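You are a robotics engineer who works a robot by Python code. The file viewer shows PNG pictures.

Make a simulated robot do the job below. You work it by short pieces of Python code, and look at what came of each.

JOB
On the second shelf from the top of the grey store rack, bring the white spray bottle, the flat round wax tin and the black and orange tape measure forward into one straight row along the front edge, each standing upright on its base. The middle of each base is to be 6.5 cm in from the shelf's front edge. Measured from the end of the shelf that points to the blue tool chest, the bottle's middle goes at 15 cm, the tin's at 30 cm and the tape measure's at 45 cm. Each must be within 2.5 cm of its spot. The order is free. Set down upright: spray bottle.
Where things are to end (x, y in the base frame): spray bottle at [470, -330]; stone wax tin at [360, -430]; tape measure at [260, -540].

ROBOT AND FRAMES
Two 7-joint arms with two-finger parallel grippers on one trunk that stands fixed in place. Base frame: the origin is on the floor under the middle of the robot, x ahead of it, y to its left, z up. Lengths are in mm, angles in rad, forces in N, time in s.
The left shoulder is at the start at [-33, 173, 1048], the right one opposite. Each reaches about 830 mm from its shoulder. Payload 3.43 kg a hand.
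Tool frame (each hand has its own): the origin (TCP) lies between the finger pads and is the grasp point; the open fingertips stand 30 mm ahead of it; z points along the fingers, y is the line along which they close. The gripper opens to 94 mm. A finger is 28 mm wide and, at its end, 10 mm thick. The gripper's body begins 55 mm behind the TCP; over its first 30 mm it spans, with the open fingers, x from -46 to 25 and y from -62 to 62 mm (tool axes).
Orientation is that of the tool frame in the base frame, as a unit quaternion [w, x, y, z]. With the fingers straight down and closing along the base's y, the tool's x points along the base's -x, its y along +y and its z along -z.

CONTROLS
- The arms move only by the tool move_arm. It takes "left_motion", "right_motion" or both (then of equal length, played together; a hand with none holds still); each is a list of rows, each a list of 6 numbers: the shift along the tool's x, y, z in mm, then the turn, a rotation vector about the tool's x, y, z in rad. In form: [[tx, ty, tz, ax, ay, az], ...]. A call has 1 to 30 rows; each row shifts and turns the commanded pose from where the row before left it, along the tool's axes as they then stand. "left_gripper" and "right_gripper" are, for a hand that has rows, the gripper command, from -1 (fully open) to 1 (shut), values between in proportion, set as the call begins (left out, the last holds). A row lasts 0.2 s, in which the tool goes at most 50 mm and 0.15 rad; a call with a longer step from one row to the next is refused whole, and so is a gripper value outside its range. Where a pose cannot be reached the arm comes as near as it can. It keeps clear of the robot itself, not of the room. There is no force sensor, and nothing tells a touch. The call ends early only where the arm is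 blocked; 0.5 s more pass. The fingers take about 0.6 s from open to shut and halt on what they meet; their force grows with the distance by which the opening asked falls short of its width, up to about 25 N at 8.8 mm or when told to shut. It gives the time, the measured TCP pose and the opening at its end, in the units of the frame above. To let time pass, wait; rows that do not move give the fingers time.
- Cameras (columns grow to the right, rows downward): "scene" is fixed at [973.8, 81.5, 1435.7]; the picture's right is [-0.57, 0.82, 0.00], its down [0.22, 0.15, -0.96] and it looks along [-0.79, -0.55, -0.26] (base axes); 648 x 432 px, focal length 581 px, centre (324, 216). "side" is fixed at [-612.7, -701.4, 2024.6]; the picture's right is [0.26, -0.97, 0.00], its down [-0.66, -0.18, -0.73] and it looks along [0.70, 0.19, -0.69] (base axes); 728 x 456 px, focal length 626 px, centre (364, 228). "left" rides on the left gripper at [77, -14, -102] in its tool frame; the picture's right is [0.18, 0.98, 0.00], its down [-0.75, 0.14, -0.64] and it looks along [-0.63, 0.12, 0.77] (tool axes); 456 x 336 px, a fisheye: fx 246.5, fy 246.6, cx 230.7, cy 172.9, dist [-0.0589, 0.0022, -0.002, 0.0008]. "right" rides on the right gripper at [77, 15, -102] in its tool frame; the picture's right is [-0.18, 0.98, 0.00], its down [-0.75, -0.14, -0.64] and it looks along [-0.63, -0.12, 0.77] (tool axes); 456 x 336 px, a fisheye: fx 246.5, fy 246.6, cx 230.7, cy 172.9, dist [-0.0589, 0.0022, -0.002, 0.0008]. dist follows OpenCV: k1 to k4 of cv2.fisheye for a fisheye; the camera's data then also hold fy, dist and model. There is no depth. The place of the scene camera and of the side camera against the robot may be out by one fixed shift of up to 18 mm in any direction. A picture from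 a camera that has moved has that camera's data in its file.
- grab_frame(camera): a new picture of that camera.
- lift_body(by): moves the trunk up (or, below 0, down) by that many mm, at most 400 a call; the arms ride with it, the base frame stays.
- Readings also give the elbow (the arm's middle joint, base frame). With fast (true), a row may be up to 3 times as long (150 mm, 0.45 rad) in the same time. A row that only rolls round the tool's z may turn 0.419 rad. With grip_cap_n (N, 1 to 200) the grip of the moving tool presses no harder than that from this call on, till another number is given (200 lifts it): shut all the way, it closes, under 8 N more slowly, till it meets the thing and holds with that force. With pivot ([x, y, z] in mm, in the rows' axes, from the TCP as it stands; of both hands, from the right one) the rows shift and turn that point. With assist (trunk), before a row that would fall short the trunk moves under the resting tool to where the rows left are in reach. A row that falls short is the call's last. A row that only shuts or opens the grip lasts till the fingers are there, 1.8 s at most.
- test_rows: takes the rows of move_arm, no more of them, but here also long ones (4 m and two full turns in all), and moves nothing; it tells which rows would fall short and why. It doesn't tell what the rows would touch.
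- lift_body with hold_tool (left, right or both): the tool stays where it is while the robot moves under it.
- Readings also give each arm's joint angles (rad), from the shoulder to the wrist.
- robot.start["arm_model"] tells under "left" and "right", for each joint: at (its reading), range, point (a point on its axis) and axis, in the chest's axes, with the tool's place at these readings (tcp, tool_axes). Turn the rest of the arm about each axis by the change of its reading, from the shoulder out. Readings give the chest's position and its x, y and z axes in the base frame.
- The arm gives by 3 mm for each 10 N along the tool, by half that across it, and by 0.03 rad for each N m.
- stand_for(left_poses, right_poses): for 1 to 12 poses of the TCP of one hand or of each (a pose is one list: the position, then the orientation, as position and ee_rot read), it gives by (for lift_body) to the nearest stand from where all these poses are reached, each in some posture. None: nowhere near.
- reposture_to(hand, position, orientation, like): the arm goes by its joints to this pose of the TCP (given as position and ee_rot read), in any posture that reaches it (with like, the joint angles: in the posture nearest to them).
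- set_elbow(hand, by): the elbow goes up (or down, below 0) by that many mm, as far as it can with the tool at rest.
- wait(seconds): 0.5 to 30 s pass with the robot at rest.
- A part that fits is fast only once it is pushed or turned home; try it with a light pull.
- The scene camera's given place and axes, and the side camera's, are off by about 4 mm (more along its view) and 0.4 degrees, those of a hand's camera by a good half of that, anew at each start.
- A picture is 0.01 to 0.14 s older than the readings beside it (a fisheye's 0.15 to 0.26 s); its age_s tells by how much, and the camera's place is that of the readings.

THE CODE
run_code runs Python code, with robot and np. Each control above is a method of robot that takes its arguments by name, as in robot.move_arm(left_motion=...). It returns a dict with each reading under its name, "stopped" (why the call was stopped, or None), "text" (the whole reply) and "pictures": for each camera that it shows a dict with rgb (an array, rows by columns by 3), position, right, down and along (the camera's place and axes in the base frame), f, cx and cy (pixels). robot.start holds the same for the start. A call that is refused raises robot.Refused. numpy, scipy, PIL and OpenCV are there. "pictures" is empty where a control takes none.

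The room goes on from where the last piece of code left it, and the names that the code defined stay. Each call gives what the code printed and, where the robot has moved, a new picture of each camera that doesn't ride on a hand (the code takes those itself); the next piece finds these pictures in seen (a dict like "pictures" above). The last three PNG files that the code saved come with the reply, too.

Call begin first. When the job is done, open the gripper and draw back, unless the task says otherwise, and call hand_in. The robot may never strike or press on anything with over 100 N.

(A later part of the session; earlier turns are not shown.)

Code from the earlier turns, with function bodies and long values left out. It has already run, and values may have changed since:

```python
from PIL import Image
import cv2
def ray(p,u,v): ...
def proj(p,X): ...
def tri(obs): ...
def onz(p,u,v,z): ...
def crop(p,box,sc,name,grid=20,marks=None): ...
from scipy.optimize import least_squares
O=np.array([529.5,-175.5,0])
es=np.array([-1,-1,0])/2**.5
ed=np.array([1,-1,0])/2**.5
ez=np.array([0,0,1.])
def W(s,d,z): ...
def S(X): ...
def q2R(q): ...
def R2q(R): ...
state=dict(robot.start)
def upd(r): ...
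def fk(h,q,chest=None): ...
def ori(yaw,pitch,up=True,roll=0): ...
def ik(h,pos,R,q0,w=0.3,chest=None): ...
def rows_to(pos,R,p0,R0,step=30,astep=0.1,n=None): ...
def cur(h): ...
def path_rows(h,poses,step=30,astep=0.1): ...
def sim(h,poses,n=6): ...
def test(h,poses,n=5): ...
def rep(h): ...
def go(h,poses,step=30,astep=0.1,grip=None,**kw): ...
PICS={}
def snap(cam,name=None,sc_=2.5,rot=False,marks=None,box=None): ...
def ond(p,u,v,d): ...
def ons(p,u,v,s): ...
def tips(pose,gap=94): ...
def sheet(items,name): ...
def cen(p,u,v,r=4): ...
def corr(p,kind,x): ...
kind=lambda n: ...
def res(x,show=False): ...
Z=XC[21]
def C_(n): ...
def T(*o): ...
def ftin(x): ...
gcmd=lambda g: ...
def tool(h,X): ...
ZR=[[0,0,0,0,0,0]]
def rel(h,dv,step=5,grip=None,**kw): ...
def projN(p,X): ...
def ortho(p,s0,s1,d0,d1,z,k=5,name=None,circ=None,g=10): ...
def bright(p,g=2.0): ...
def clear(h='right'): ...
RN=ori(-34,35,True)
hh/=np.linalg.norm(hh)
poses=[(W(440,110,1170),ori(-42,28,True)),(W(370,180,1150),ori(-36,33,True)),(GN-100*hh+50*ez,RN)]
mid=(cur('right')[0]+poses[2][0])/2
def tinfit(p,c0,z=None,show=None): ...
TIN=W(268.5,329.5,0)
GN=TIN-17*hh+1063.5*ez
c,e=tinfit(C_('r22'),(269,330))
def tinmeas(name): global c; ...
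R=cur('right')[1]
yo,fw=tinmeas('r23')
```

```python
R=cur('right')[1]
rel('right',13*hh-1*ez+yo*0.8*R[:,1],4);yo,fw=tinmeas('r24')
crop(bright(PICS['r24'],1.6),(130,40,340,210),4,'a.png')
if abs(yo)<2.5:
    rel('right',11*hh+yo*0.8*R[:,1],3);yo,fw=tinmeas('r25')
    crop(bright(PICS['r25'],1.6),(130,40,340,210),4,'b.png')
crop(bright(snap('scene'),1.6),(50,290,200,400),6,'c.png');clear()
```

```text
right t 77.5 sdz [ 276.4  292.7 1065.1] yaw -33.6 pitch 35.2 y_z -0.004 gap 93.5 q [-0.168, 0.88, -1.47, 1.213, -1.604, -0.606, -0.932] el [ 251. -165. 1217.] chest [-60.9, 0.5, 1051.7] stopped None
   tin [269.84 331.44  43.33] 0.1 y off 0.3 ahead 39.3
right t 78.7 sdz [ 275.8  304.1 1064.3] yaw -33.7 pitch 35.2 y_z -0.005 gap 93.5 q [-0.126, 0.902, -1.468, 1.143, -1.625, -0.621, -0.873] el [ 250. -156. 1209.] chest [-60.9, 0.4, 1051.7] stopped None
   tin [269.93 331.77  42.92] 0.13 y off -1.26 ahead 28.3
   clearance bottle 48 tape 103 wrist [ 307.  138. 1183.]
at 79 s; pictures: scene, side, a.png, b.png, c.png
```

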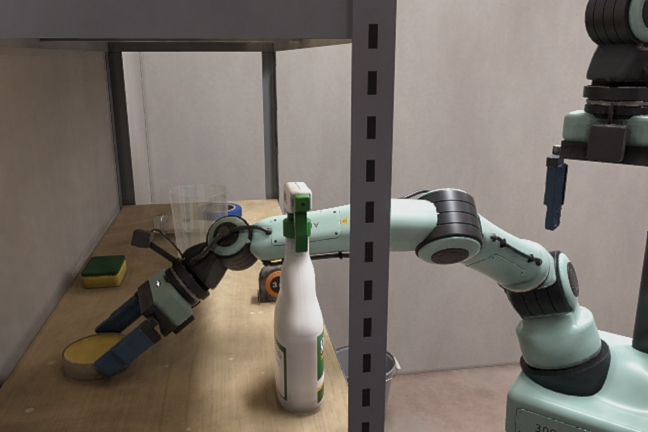

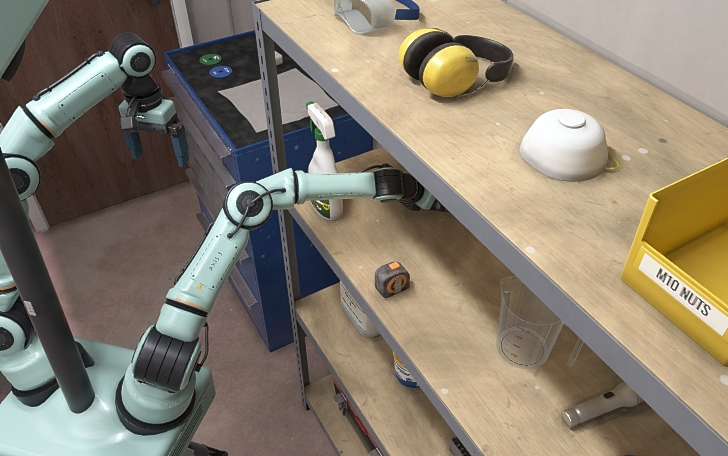

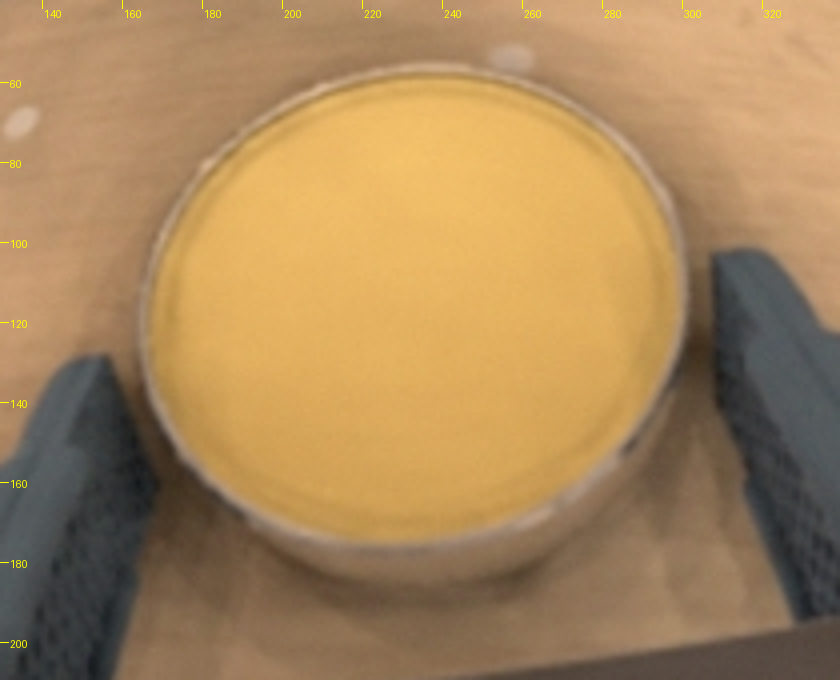

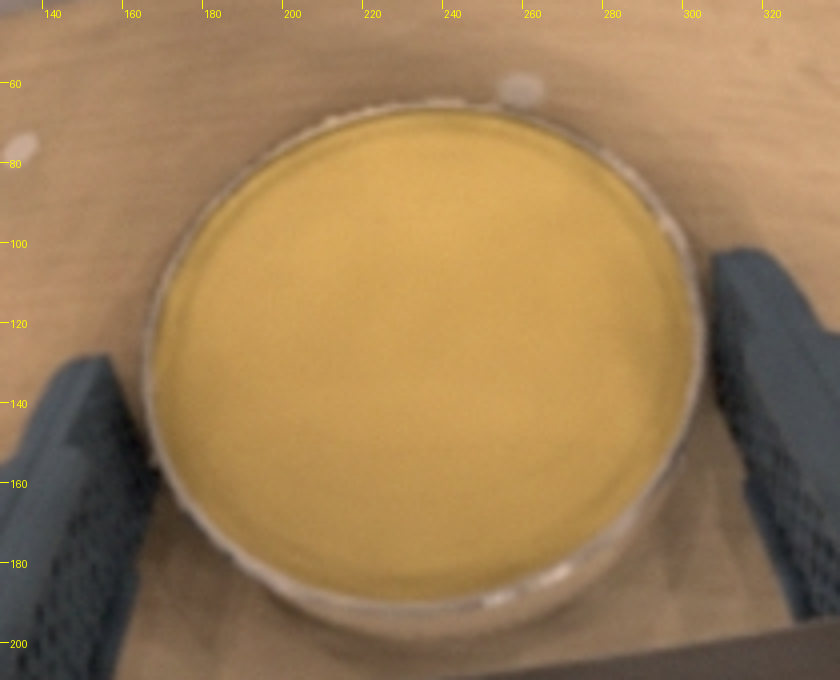

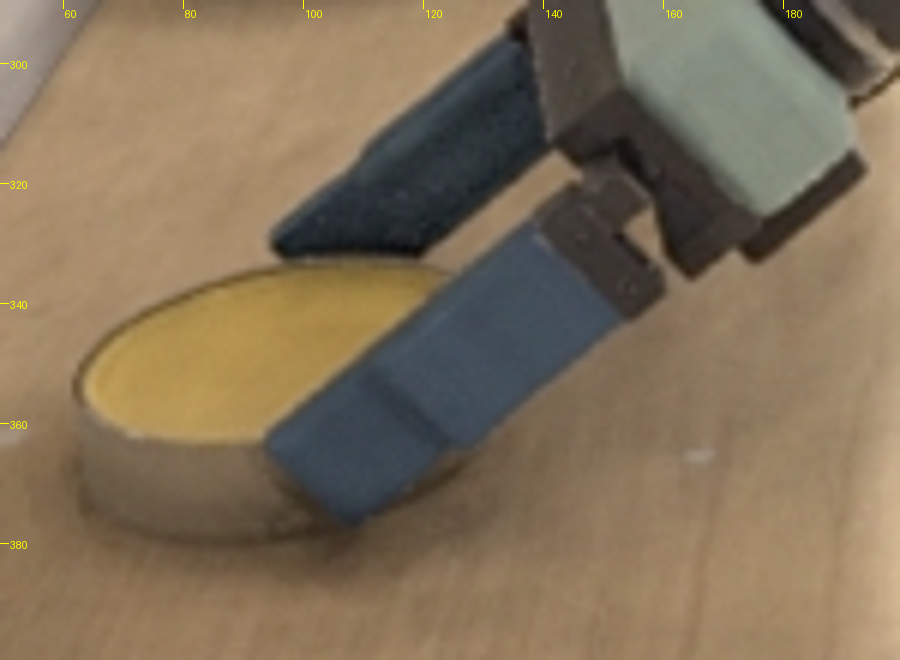

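```python
R=cur('right')[1]
rel('right',13*hh-1*ez-0.9*R[:,1],3);yo,fw=tinmeas('r26');clear()
crop(bright(PICS['r26'],1.6),(130,50,340,220),4,'a.png')
if 10<fw<20:
    upd(robot.move_arm(right_motion=ZR*4,right_gripper=1,grip_cap_n=16));rep('right')
    for i in range(2):
        upd(robot.move_arm(right_motion=ZR));print(state['right_finger_gap'])
    GNP=cur('right');yo,fw=tinmeas('r27');CN=c.copy()
    if 84<state['right_finger_gap']<93:
        rel('right',10*ez,3)
    PICS['r28']=snap('right')
    crop(bright(PICS['r28'],1.6),(130,50,340,220),4,'b.png')
crop(bright(snap('scene'),1.6),(50,290,200,400),6,'c.png');clear()
```

```text
right t 80.1 sdz [ 271.5  316.5 1063.7] yaw -33.7 pitch 35.2 y_z -0.005 gap 93.5 q [-0.068, 0.935, -1.466, 1.045, -1.648, -0.642, -0.794] el [ 257. -146. 1194.] chest [-60.9, 0.4, 1051.7] stopped None
   tin [271.25 330.89  42.6 ] 0.13 y off 1.7 ahead 14.2
   clearance bottle 43 tape 106 wrist [ 303.  151. 1182.]
right t 81.2 sdz [ 271.7  316.4 1063.8] yaw -33.9 pitch 34.8 y_z -0.003 gap 88.6 q [-0.07, 0.934, -1.464, 1.051, -1.644, -0.637, -0.803] el [ 255. -145. 1195.] chest [-60.9, 0.5, 1051.7] stopped None
88.6
88.6
   tin [268.69 329.3   42.87] 0.14 y off -1.24 ahead 13.3
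right t 83.0 sdz [ 272.   316.1 1073.8] yaw -33.9 pitch 35.1 y_z -0.002 gap 88.6 q [-0.068, 0.93, -1.482, 1.026, -1.67, -0.658, -0.764] el [ 256. -143. 1195.] chest [-60.9, 0.4, 1051.7] stopped None
   clearance bottle 47 tape 110 wrist [ 303.  152. 1191.]
at 83 s; pictures: scene, side, a.png, b.png, c.png
```

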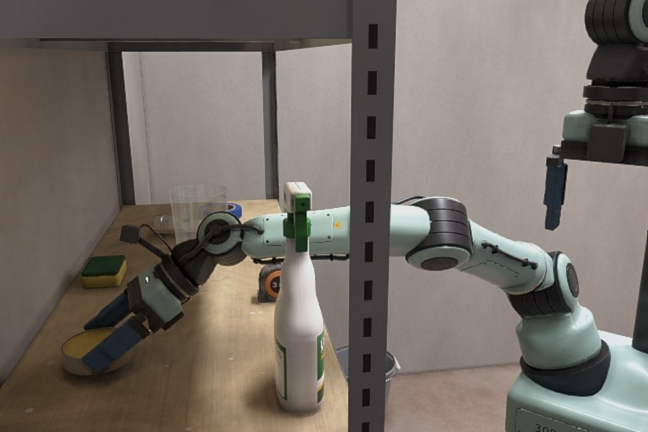

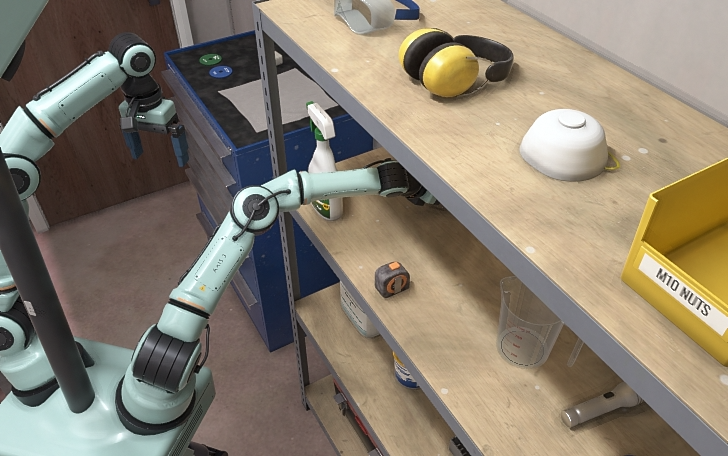

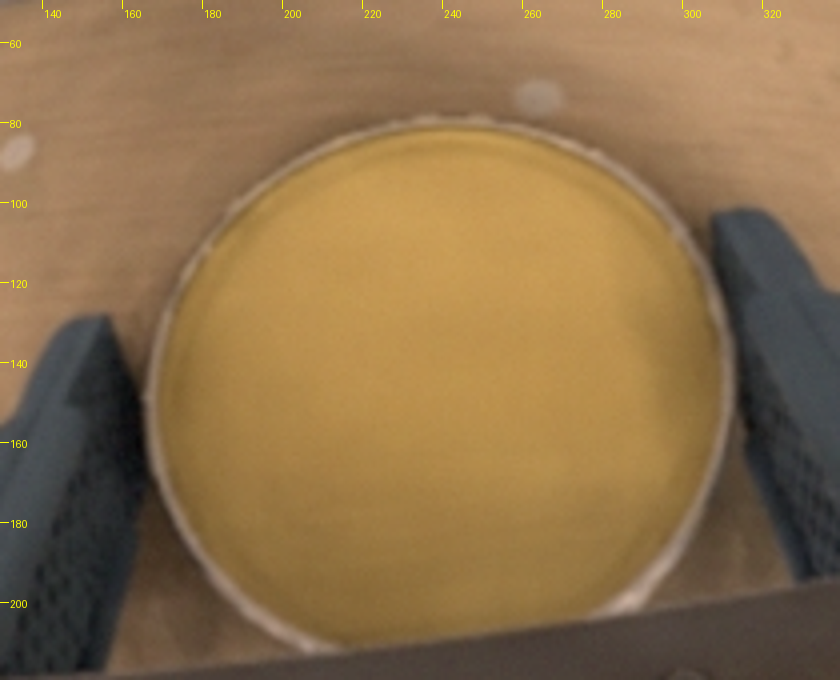

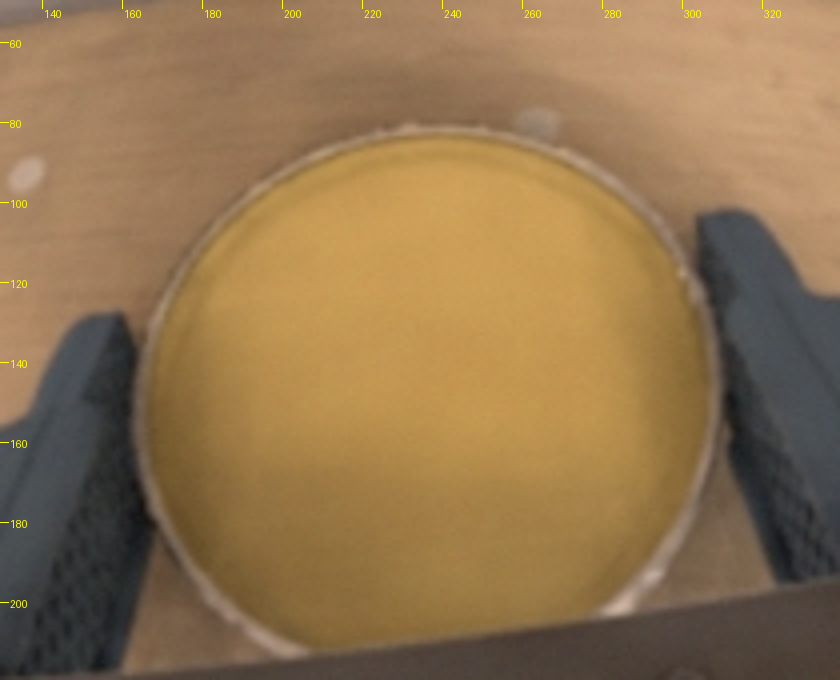

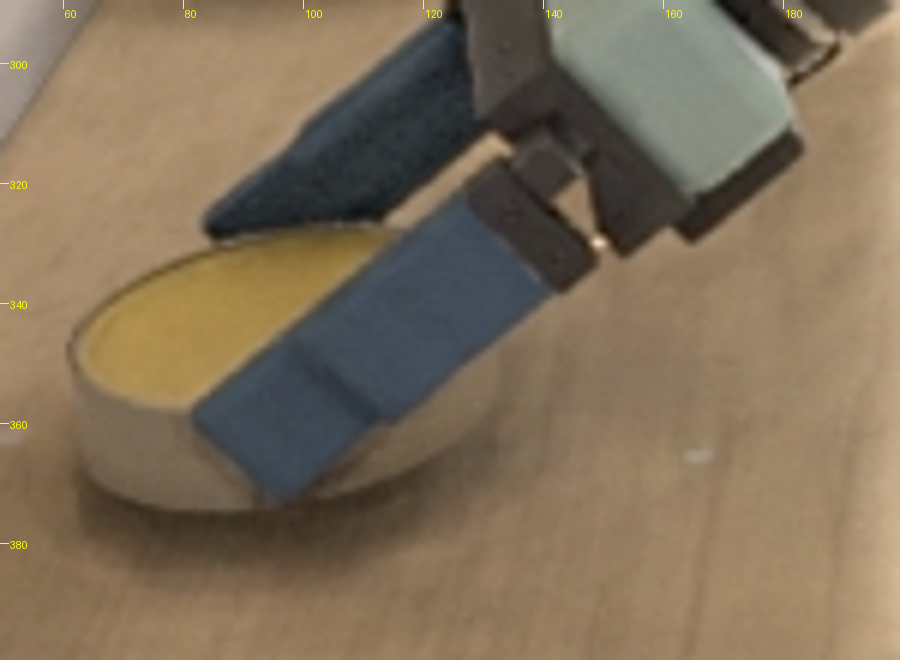

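```python
p,R=cur('right')
off=S(W(CN[0],CN[1],0))[:2]-S(GNP[0])[:2];print(off)
DN=W(301.5-off[0],65.5-off[1],1076)
poses=[(W(306,260,1077),R),(W(308,160,1077),R),(DN,R)]
t=test('right',poses+[(DN-13*ez,R),(DN-13*ez-55*hh,R)],n=4)
if 'every' in t:
    go('right',poses[:1],step=10);clear()
    go('right',poses[1:2],step=12);clear()
    crop(bright(snap('right'),1.0),(0,0,456,336),2,'b.png')
```

```text
[-2.98 12.94]
every row is in reach
err [-0.2  0.1 -0.1] 0.0
right t 85.0 sdz [ 305.8  260.1 1076.9] yaw -33.9 pitch 35.1 y_z -0.002 gap 88.6 q [-0.284, 0.756, -1.492, 1.415, -1.569, -0.576, -1.126] el [ 257. -187. 1254.] chest [-60.7, 0.4, 1051.7] stopped None
   clearance bottle 85 tape 81 wrist [ 337.   95. 1195.]
err [ 0.6 -1.3 -0.9] 0.2
right t 87.3 sdz [ 308.6  158.7 1076.1] yaw -33.7 pitch 35.1 y_z -0.003 gap 88.6 q [-0.742, 0.625, -1.735, 1.887, -1.354, -0.471, -1.525] el [ 266. -266. 1314.] chest [-61.0, 0.5, 1051.7] stopped None
   clearance bottle 42 tape 39 wrist [ 340.   -6. 1194.]
at 87 s; pictures: scene, side, b.png
```

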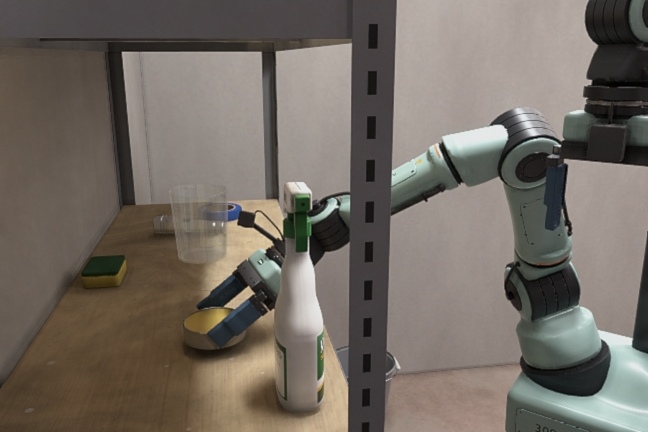

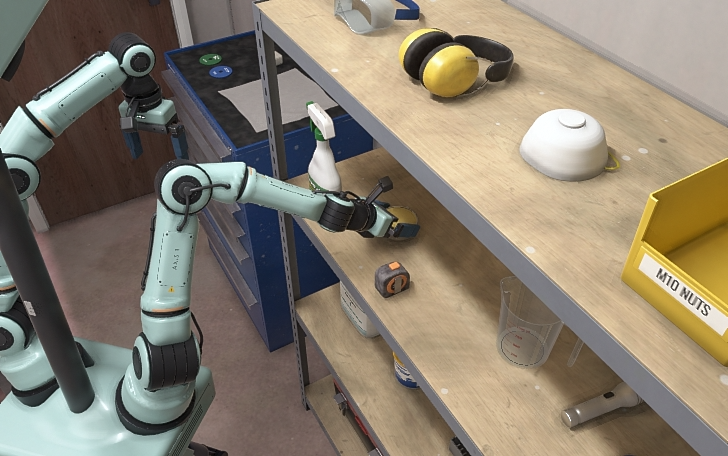

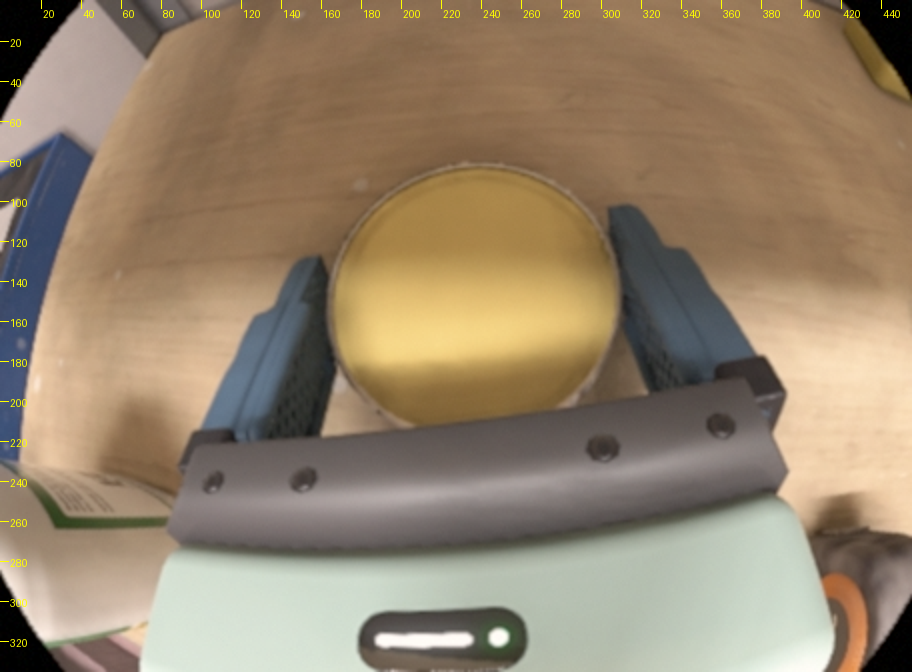

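```python
rel('right',DN-cur('right')[0],10);clear()
e=DN-cur('right')[0]
rel('right',np.r_[e[:2],1068-cur('right')[0][2]],3)
rel('right',(1063.3-cur('right')[0][2])*ez,1.5);clear()
PICS['r29']=snap('right');print(tinfit(C_('r29'),(301.5,65.5)))
crop(PICS['r29'],(0,0,456,336),2,'b.png')
PICS['sd9']=snap('side');crop(C_('sd9'),(290,180,430,310),7,'c.png',marks=[W(301.5+45*np.cos(a),65.5+45*np.sin(a),Z) for a in np.arange(0,6.28,.3)])
```

```text
right t 89.9 sdz [ 304.9   53.5 1076.8] yaw -33.7 pitch 35.1 y_z -0.003 gap 88.6 q [-1.157, 0.761, -2.093, 2.271, -1.21, -0.545, -1.672] el [ 238. -359. 1329.] chest [-60.9, 0.6, 1051.7] stopped None
   clearance bottle 55 tape 43 wrist [ 336. -112. 1194.]
right t 90.8 sdz [ 304.6   51.4 1068.4] yaw -33.8 pitch 35.0 y_z -0.004 gap 88.6 q [-1.129, 0.773, -2.068, 2.288, -1.155, -0.564, -1.714] el [ 230. -356. 1325.] chest [-60.8, 0.4, 1051.7] stopped None
right t 91.9 sdz [ 304.1   51.3 1063.2] yaw -33.8 pitch 34.9 y_z -0.002 gap 88.6 q [-1.114, 0.782, -2.054, 2.297, -1.122, -0.576, -1.738] el [ 228. -355. 1323.] chest [-61.0, 0.5, 1051.7] stopped None
   clearance bottle 56 tape 40 wrist [ 336. -113. 1181.]
(array([302.61,  64.53,  43.3 ]), 0.4089548618840553)
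at 92 s; pictures: scene, side, b.png, c.png
```

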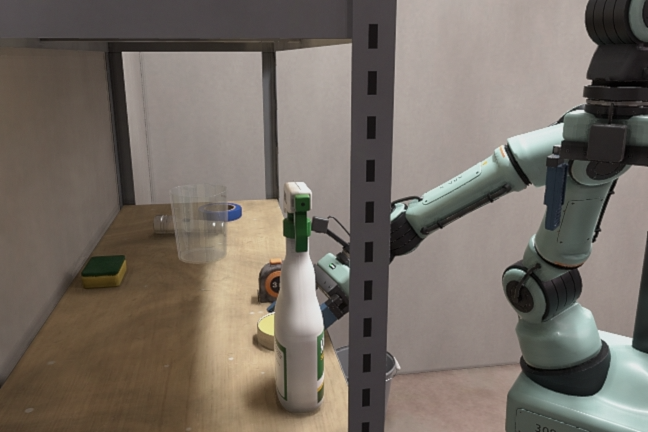

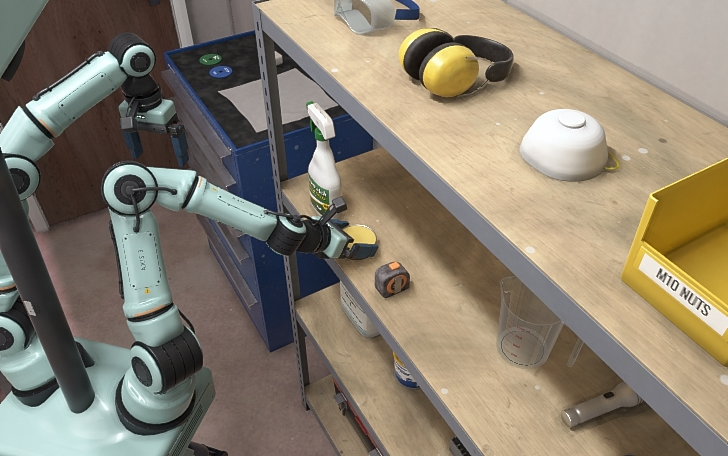

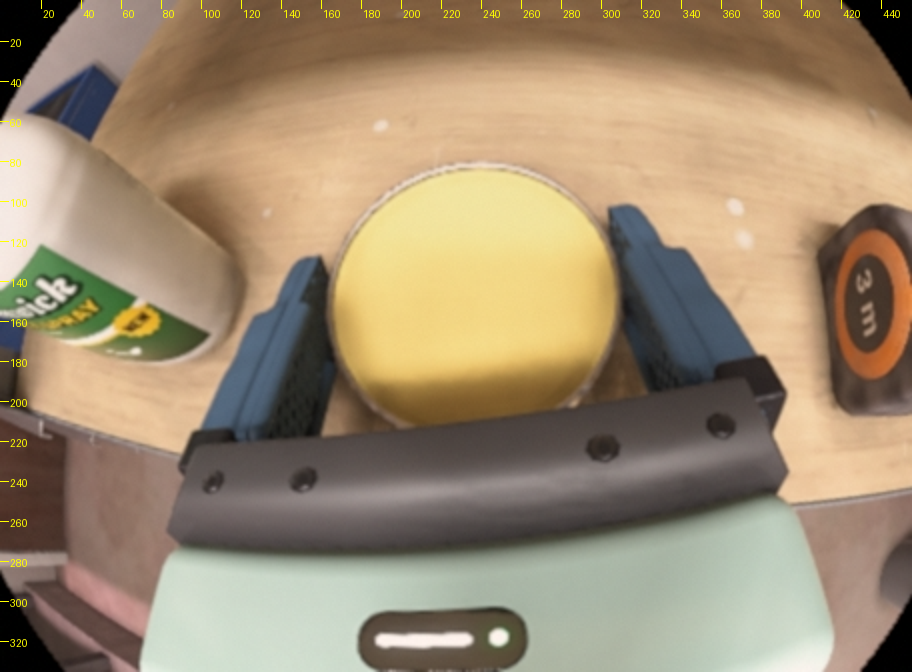

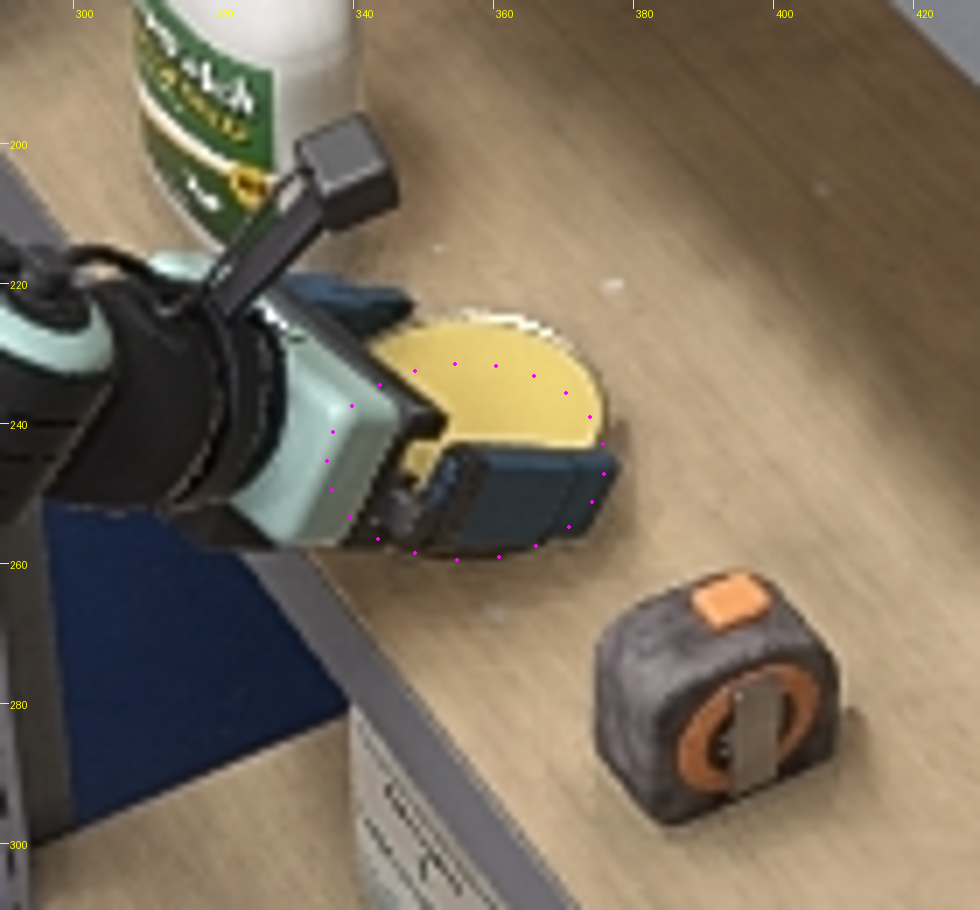

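```python
rel('right',-0.8*ez,1)
upd(robot.move_arm(right_motion=ZR*3,right_gripper=-1,grip_cap_n=200));rep('right')
c=np.array([302,65,43.]);yo,fw=tinmeas('r30')
rel('right',12*ez,3);yo,fw=tinmeas('r31')
crop(PICS['r30'],(130,50,340,220),3,'a.png');crop(PICS['r31'],(130,50,340,220),3,'b.png')
```

```text
right t 92.3 sdz [ 304.1   51.3 1063.1] yaw -33.8 pitch 34.7 y_z -0.003 gap 88.6 q [-1.112, 0.784, -2.054, 2.297, -1.119, -0.579, -1.742] el [ 228. -353. 1325.] chest [-60.8, -0.2, 1051.2] stopped None
right t 93.3 sdz [ 303.3   50.3 1062.1] yaw -33.8 pitch 34.7 y_z -0.003 gap 94.0 q [-1.107, 0.787, -2.049, 2.302, -1.107, -0.583, -1.751] el [ 230. -351. 1325.] chest [-60.6, -0.4, 1051.1] stopped None
   tin [301.7   66.05  43.92] 0.35 y off 0.58 ahead 15.7
right t 94.5 sdz [ 305.2   51.5 1073.9] yaw -33.8 pitch 34.7 y_z -0.003 gap 94.0 q [-1.15, 0.771, -2.087, 2.283, -1.18, -0.555, -1.693] el [ 234. -359. 1326.] chest [-60.7, -0.4, 1051.1] stopped None
   tin [301.07  64.26  44.17] 0.45 y off -2.37 ahead 13.3
at 95 s; pictures: scene, side, a.png, b.png
```

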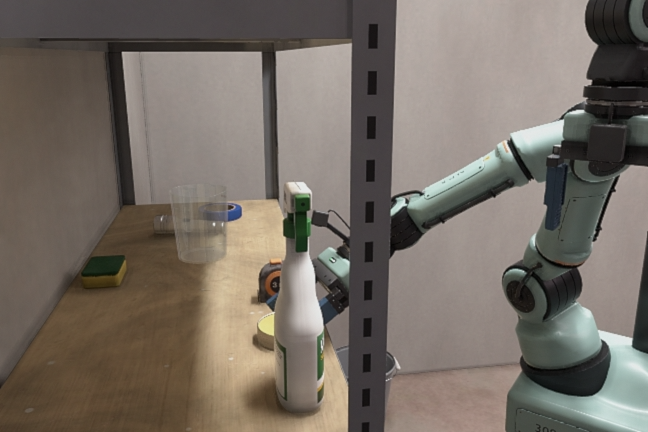

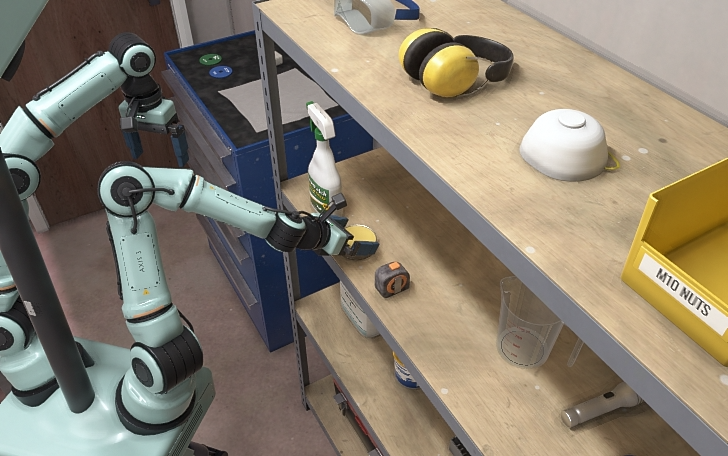

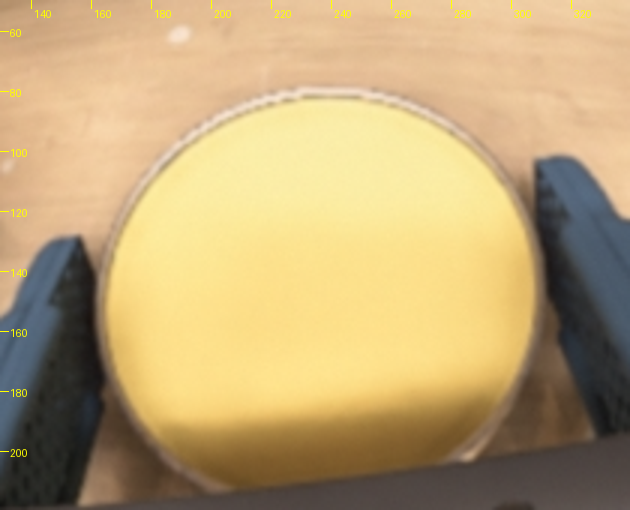

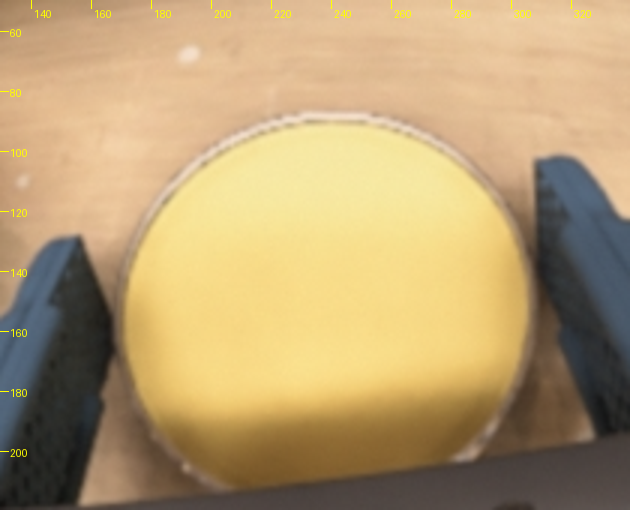

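```python
rel('right',25*ez,5);clear()
R=cur('right')[1]
poses=[(W(312,20,1160),R),(W(320,-70,1190),R)]
t=test('right',poses)
if 'every' in t:
    go('right',poses[:1],step=15);clear();PICS['r32']=snap('right')
    go('right',poses[1:],step=15);clear();PICS['r33']=snap('right')
    ortho(C_('r32'),-20,520,-20,160,Z,2.4,'a.png',circ=[(151.5,65.5,25),(301.5,65.5,25),(451.5,65.5,25)],g=50)
    crop(PICS['r33'],(0,0,456,336),2.2,'b.png')
```

```text
right t 96.1 sdz [ 303.3   53.2 1098.1] yaw -33.8 pitch 34.9 y_z -0.002 gap 94.0 q [-1.225, 0.752, -2.157, 2.234, -1.347, -0.515, -1.55] el [ 245. -370. 1334.] chest [-60.6, -0.4, 1051.1] stopped None
   clearance bottle 54 tape 53 wrist [ 336. -111. 1215.]
right hand would fall short: row 8, 9, 10 (row 8: joint 3 at its end (1 is at the shoulder); short by 9.0 mm and 0.0 rad; another posture of the arm reaches the last pose; with assist the robot looks for a place from which the rows are in reach)
at 96 s; pictures: scene, side
```

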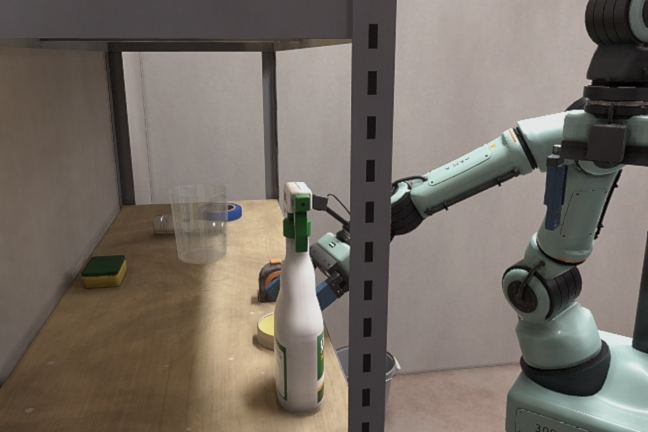

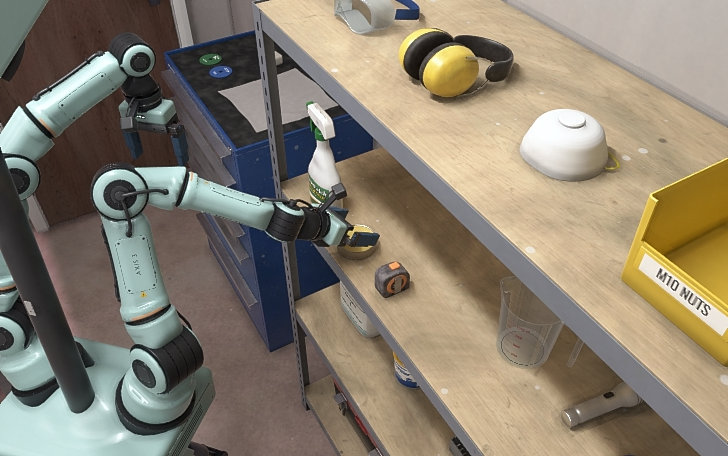

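```python
opts=[[(W(315,25,1160),ori(-32,42,True)),(W(330,-70,1190),ori(-30,65,True))],
[(W(315,25,1160),ori(-30,38,True)),(W(340,-70,1200),ori(-10,50,True))],
[(W(320,25,1160),ori(-30,35,True)),(W(380,-70,1200),ori(0,35,True))],
[(W(315,25,1160),ori(-34,45,True)),(W(330,-80,1200),ori(-34,80,True))]]
for o in opts: test('right',o)
```

```text
right hand would fall short: row 10 (row 10: joint 3 at its end (1 is at the shoulder); short by 21.0 mm and 0.087 rad; another posture of the arm reaches the last pose; with assist the robot looks for a place from which the rows are in reach)
right hand would fall short: row 8, 9, 10 (row 8: joint 3 at its end (1 is at the shoulder); short by 23.0 mm and 0.087 rad; another posture of the arm reaches the last pose; with assist the robot looks for a place from which the rows are in reach)
right hand would fall short: row 7, 8, 9, 10 (row 7: joint 3 at its end (1 is at the shoulder); short by 13.0 mm and 0.052 rad; another posture of the arm reaches the last pose; with assist the robot looks for a place from which the rows are in reach)
every row is in reach
at 96 s; pictures: scene, side
```

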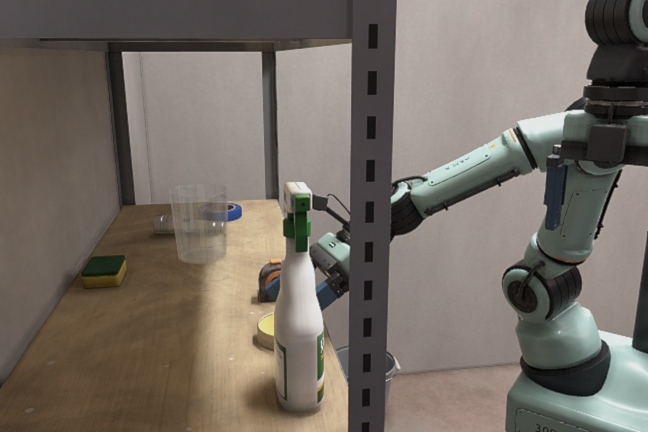

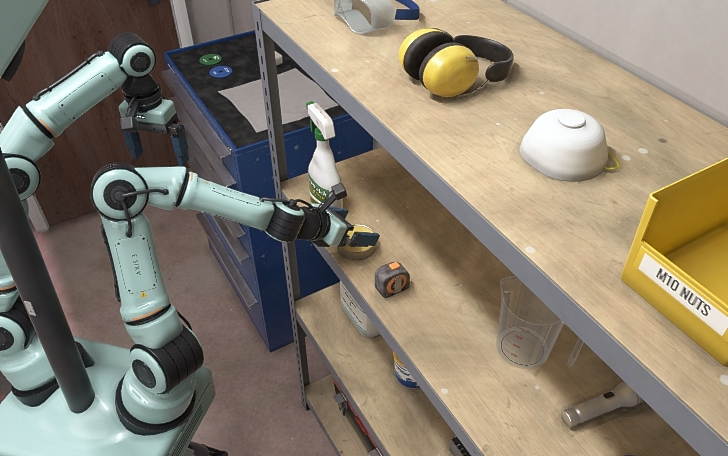

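```python
o=opts[3]
go('right',o[:1],step=15,astep=0.07);clear();PICS['r32']=snap('right')
go('right',o[1:],step=15,astep=0.07);clear();PICS['r33']=snap('right')
PICS['scF']=snap('scene');PICS['sdF']=snap('side')
scF,sdF=C_('scF'),C_('sdF')
an=np.arange(0,6.28,.25)
M=[W(151.5+55*np.cos(a),65.5+29*np.sin(a),Z) for a in an]+[W(301.5+45*np.cos(a),65.5+45*np.sin(a),Z) for a in an]+[W(451.5+a,65.5+b,Z) for a in(-18,18) for b in(-32,0,32)]
crop(sdF,(270,90,440,320),4.5,'a.png',marks=M)
crop(C_('r32'),(0,0,456,336),2.3,'b.png',marks=M)
crop(scF,(230,170,370,432),4,'c.png',marks=M)
```

```text
err [ 2.  -1.5  0.2] 0.19
right t 97.6 sdz [ 317.    23.5 1160.2] yaw -34.1 pitch 45.0 y_z 0.003 gap 94.0 q [-1.241, 0.862, -2.386, 2.053, -1.984, -0.831, -0.953] el [ 227. -395. 1326.] chest [-60.7, -0.4, 1051.1] stopped None
   clearance bottle 94 tape 102 wrist [ 343. -118. 1304.]
err [-0.2  0.4 -0.3] 0.1
right t 99.8 sdz [ 329.8  -79.6 1199.7] yaw -33.6 pitch 79.9 y_z -0.001 gap 94.0 q [-1.166, 0.866, -2.501, 1.728, -2.51, -1.597, -0.646] el [ 223. -382. 1320.] chest [-60.6, -0.3, 1051.1] stopped None
   clearance bottle 143 tape 180 wrist [ 336. -114. 1402.]
at 100 s; pictures: scene, side, a.png, b.png, c.png
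```

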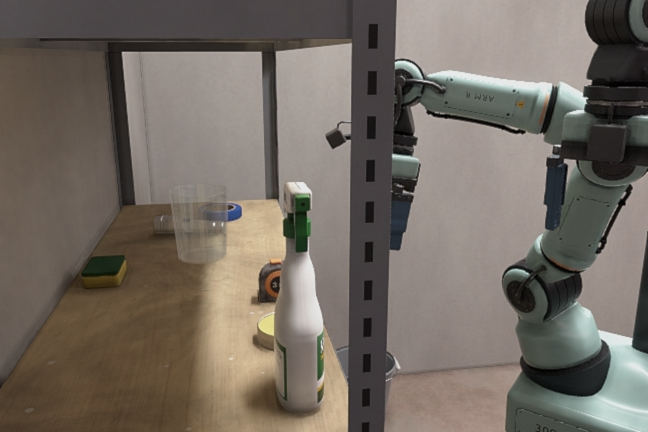

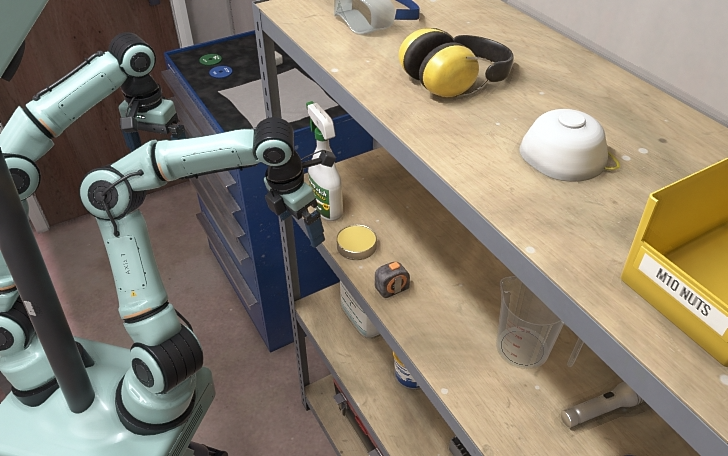

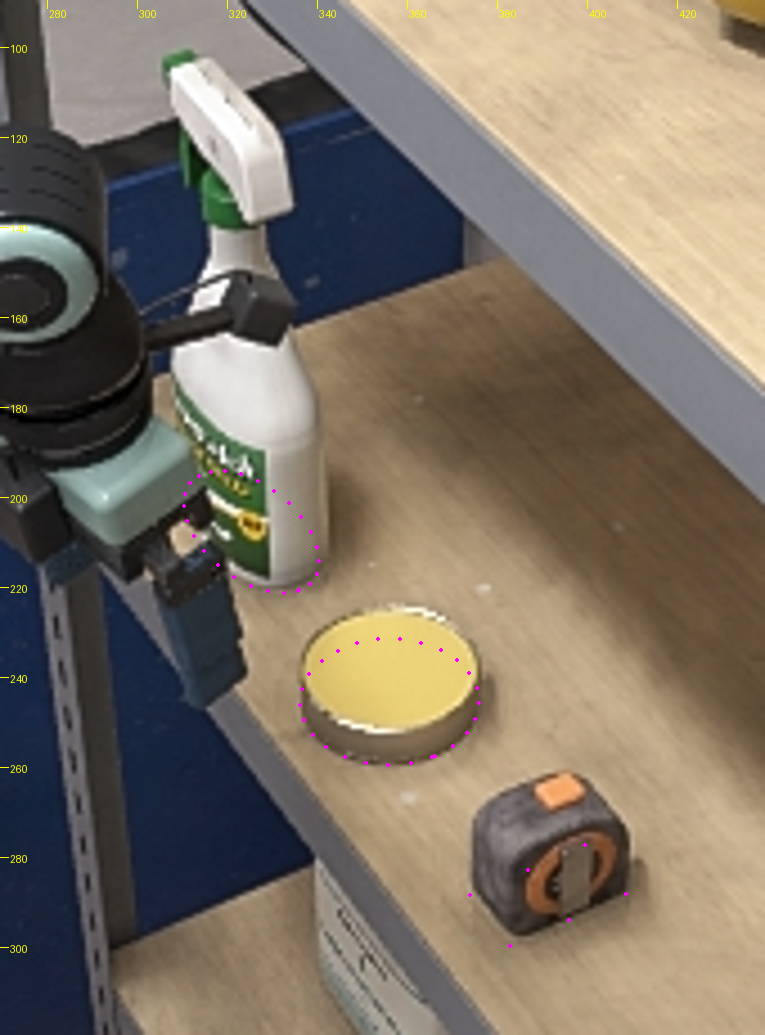

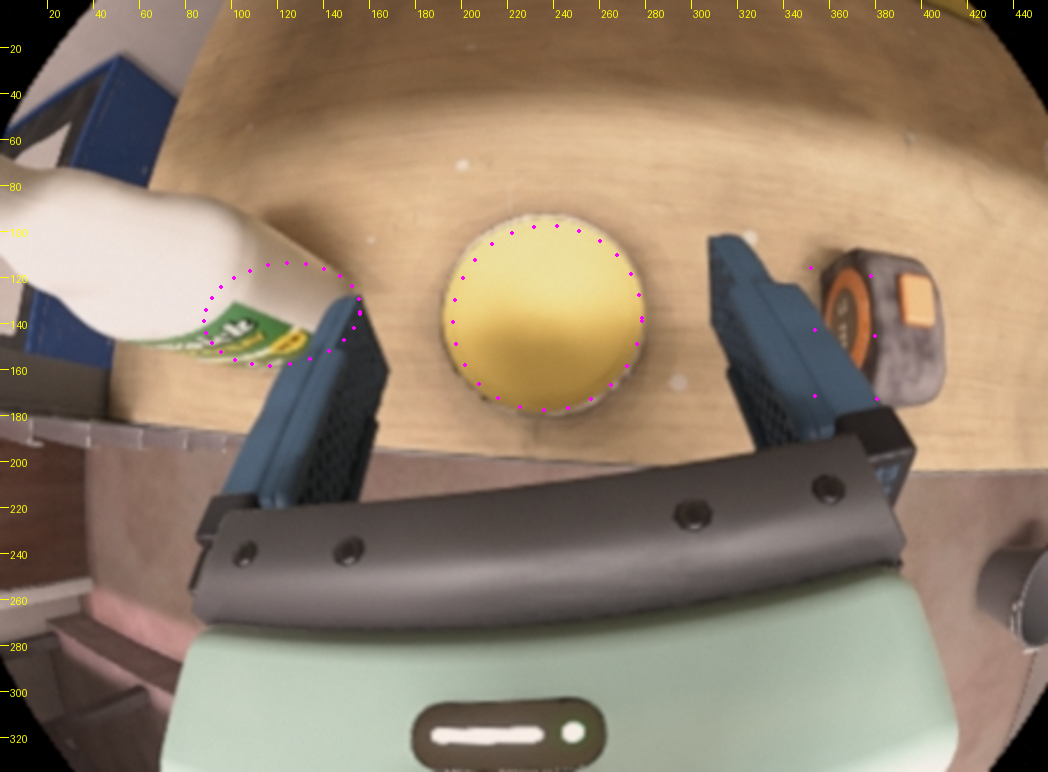

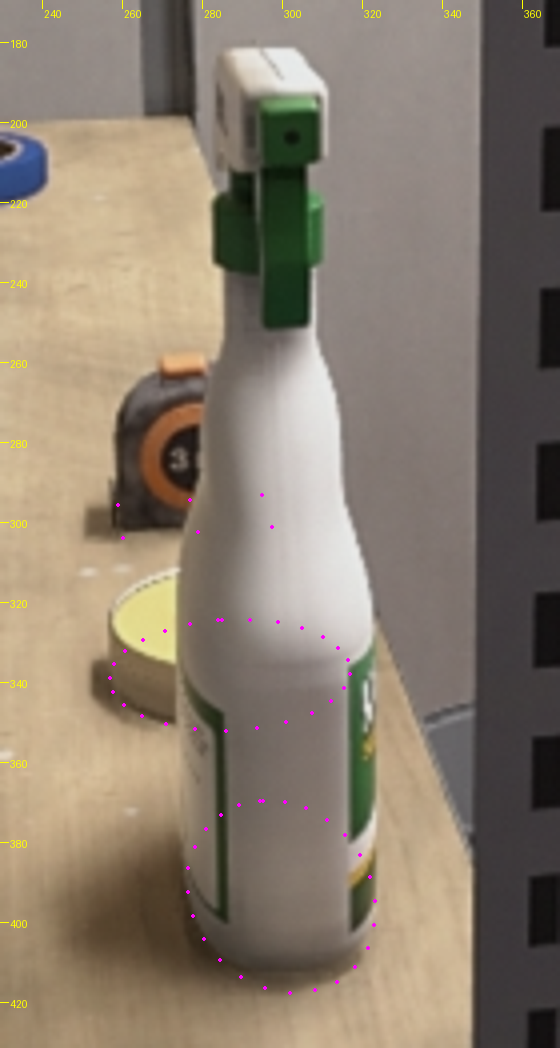

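```python
upd(robot.wait(seconds=2))
X,e=tri([(scF,296.5,227),(sdF,320.5,133.5)]);print('bottle collar',X,S(X),e)
X,e=tri([(scF,276,260),(sdF,394,264.5)]);print('tape button (4 mm behind centre)',X,S(X),e)
X=onz(sdF,356.3,238,Z+23);print('tin',X,S(X))
ims=[]
for a,cam in[('sc0','scene'),('sd0','side')]:
    b=snap(cam)['rgb'];A=PICS[a]['rgb']
    d=np.abs(cv2.GaussianBlur(A,(0,0),1).astype(int)-cv2.GaussianBlur(b,(0,0),1)).max(2)
    Image.fromarray(np.clip(d*4,0,255).astype('u1')).save(cam+'_diff.png')
rep('right');rep('left')
```

```text
bottle collar [ 466.95 -329.15 1245.83] [ 152.88   64.42 1245.83] [0.8, 0.8]
tape button (4 mm behind centre) [ 257.8  -543.35 1101.36] [ 452.23   67.99 1101.36] [1.1, 1.1]
tin [ 362.46 -435.98 1052.85] [ 302.3    66.07 1052.85]
right t 101.8 sdz [ 329.6  -79.4 1199.5] yaw -33.6 pitch 79.9 y_z -0.001 gap 94.0 q [-1.166, 0.866, -2.499, 1.726, -2.508, -1.597, -0.646] el [ 224. -380. 1322.] chest [-60.6, -0.4, 1051.1] stopped None
left t 101.8 sdz [  66.7 -264.8 1277. ] yaw 0.0 pitch 89.9 y_z 0.0 gap 94.0 q [-1.208, 0.473, -0.569, 0.974, -0.089, 1.906, 0.632] el [ 113. -528. 1350.] chest [-60.6, -0.4, 1051.1] stopped None
at 102 s; pictures: scene, side, scene_diff.png, side_diff.png
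```

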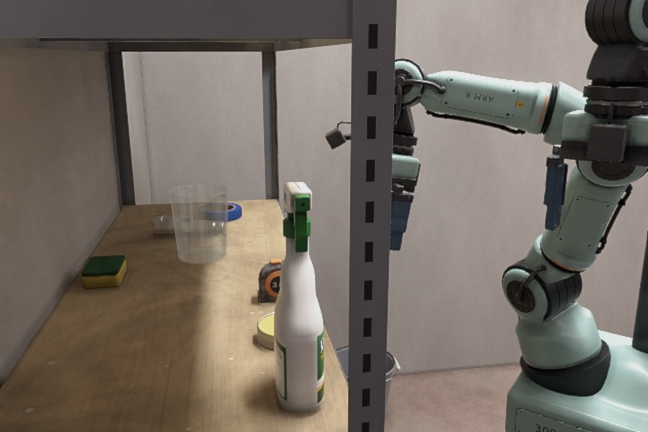

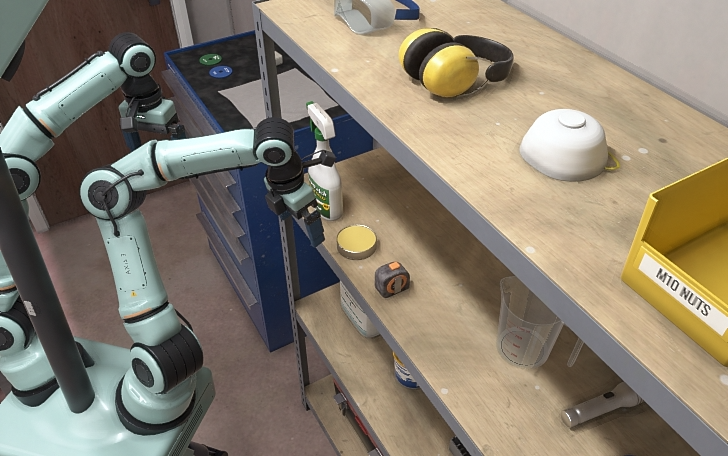

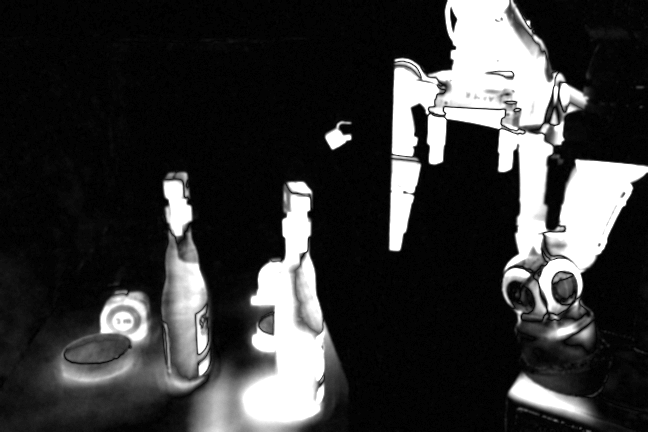

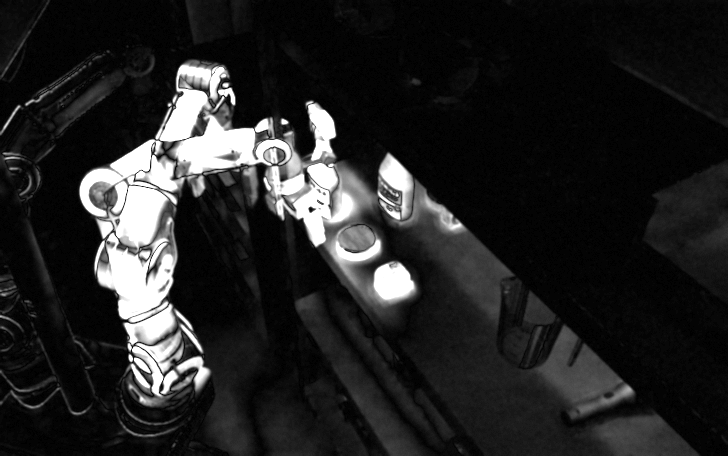

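Request:
hand_in()

```text
Handed in.
```

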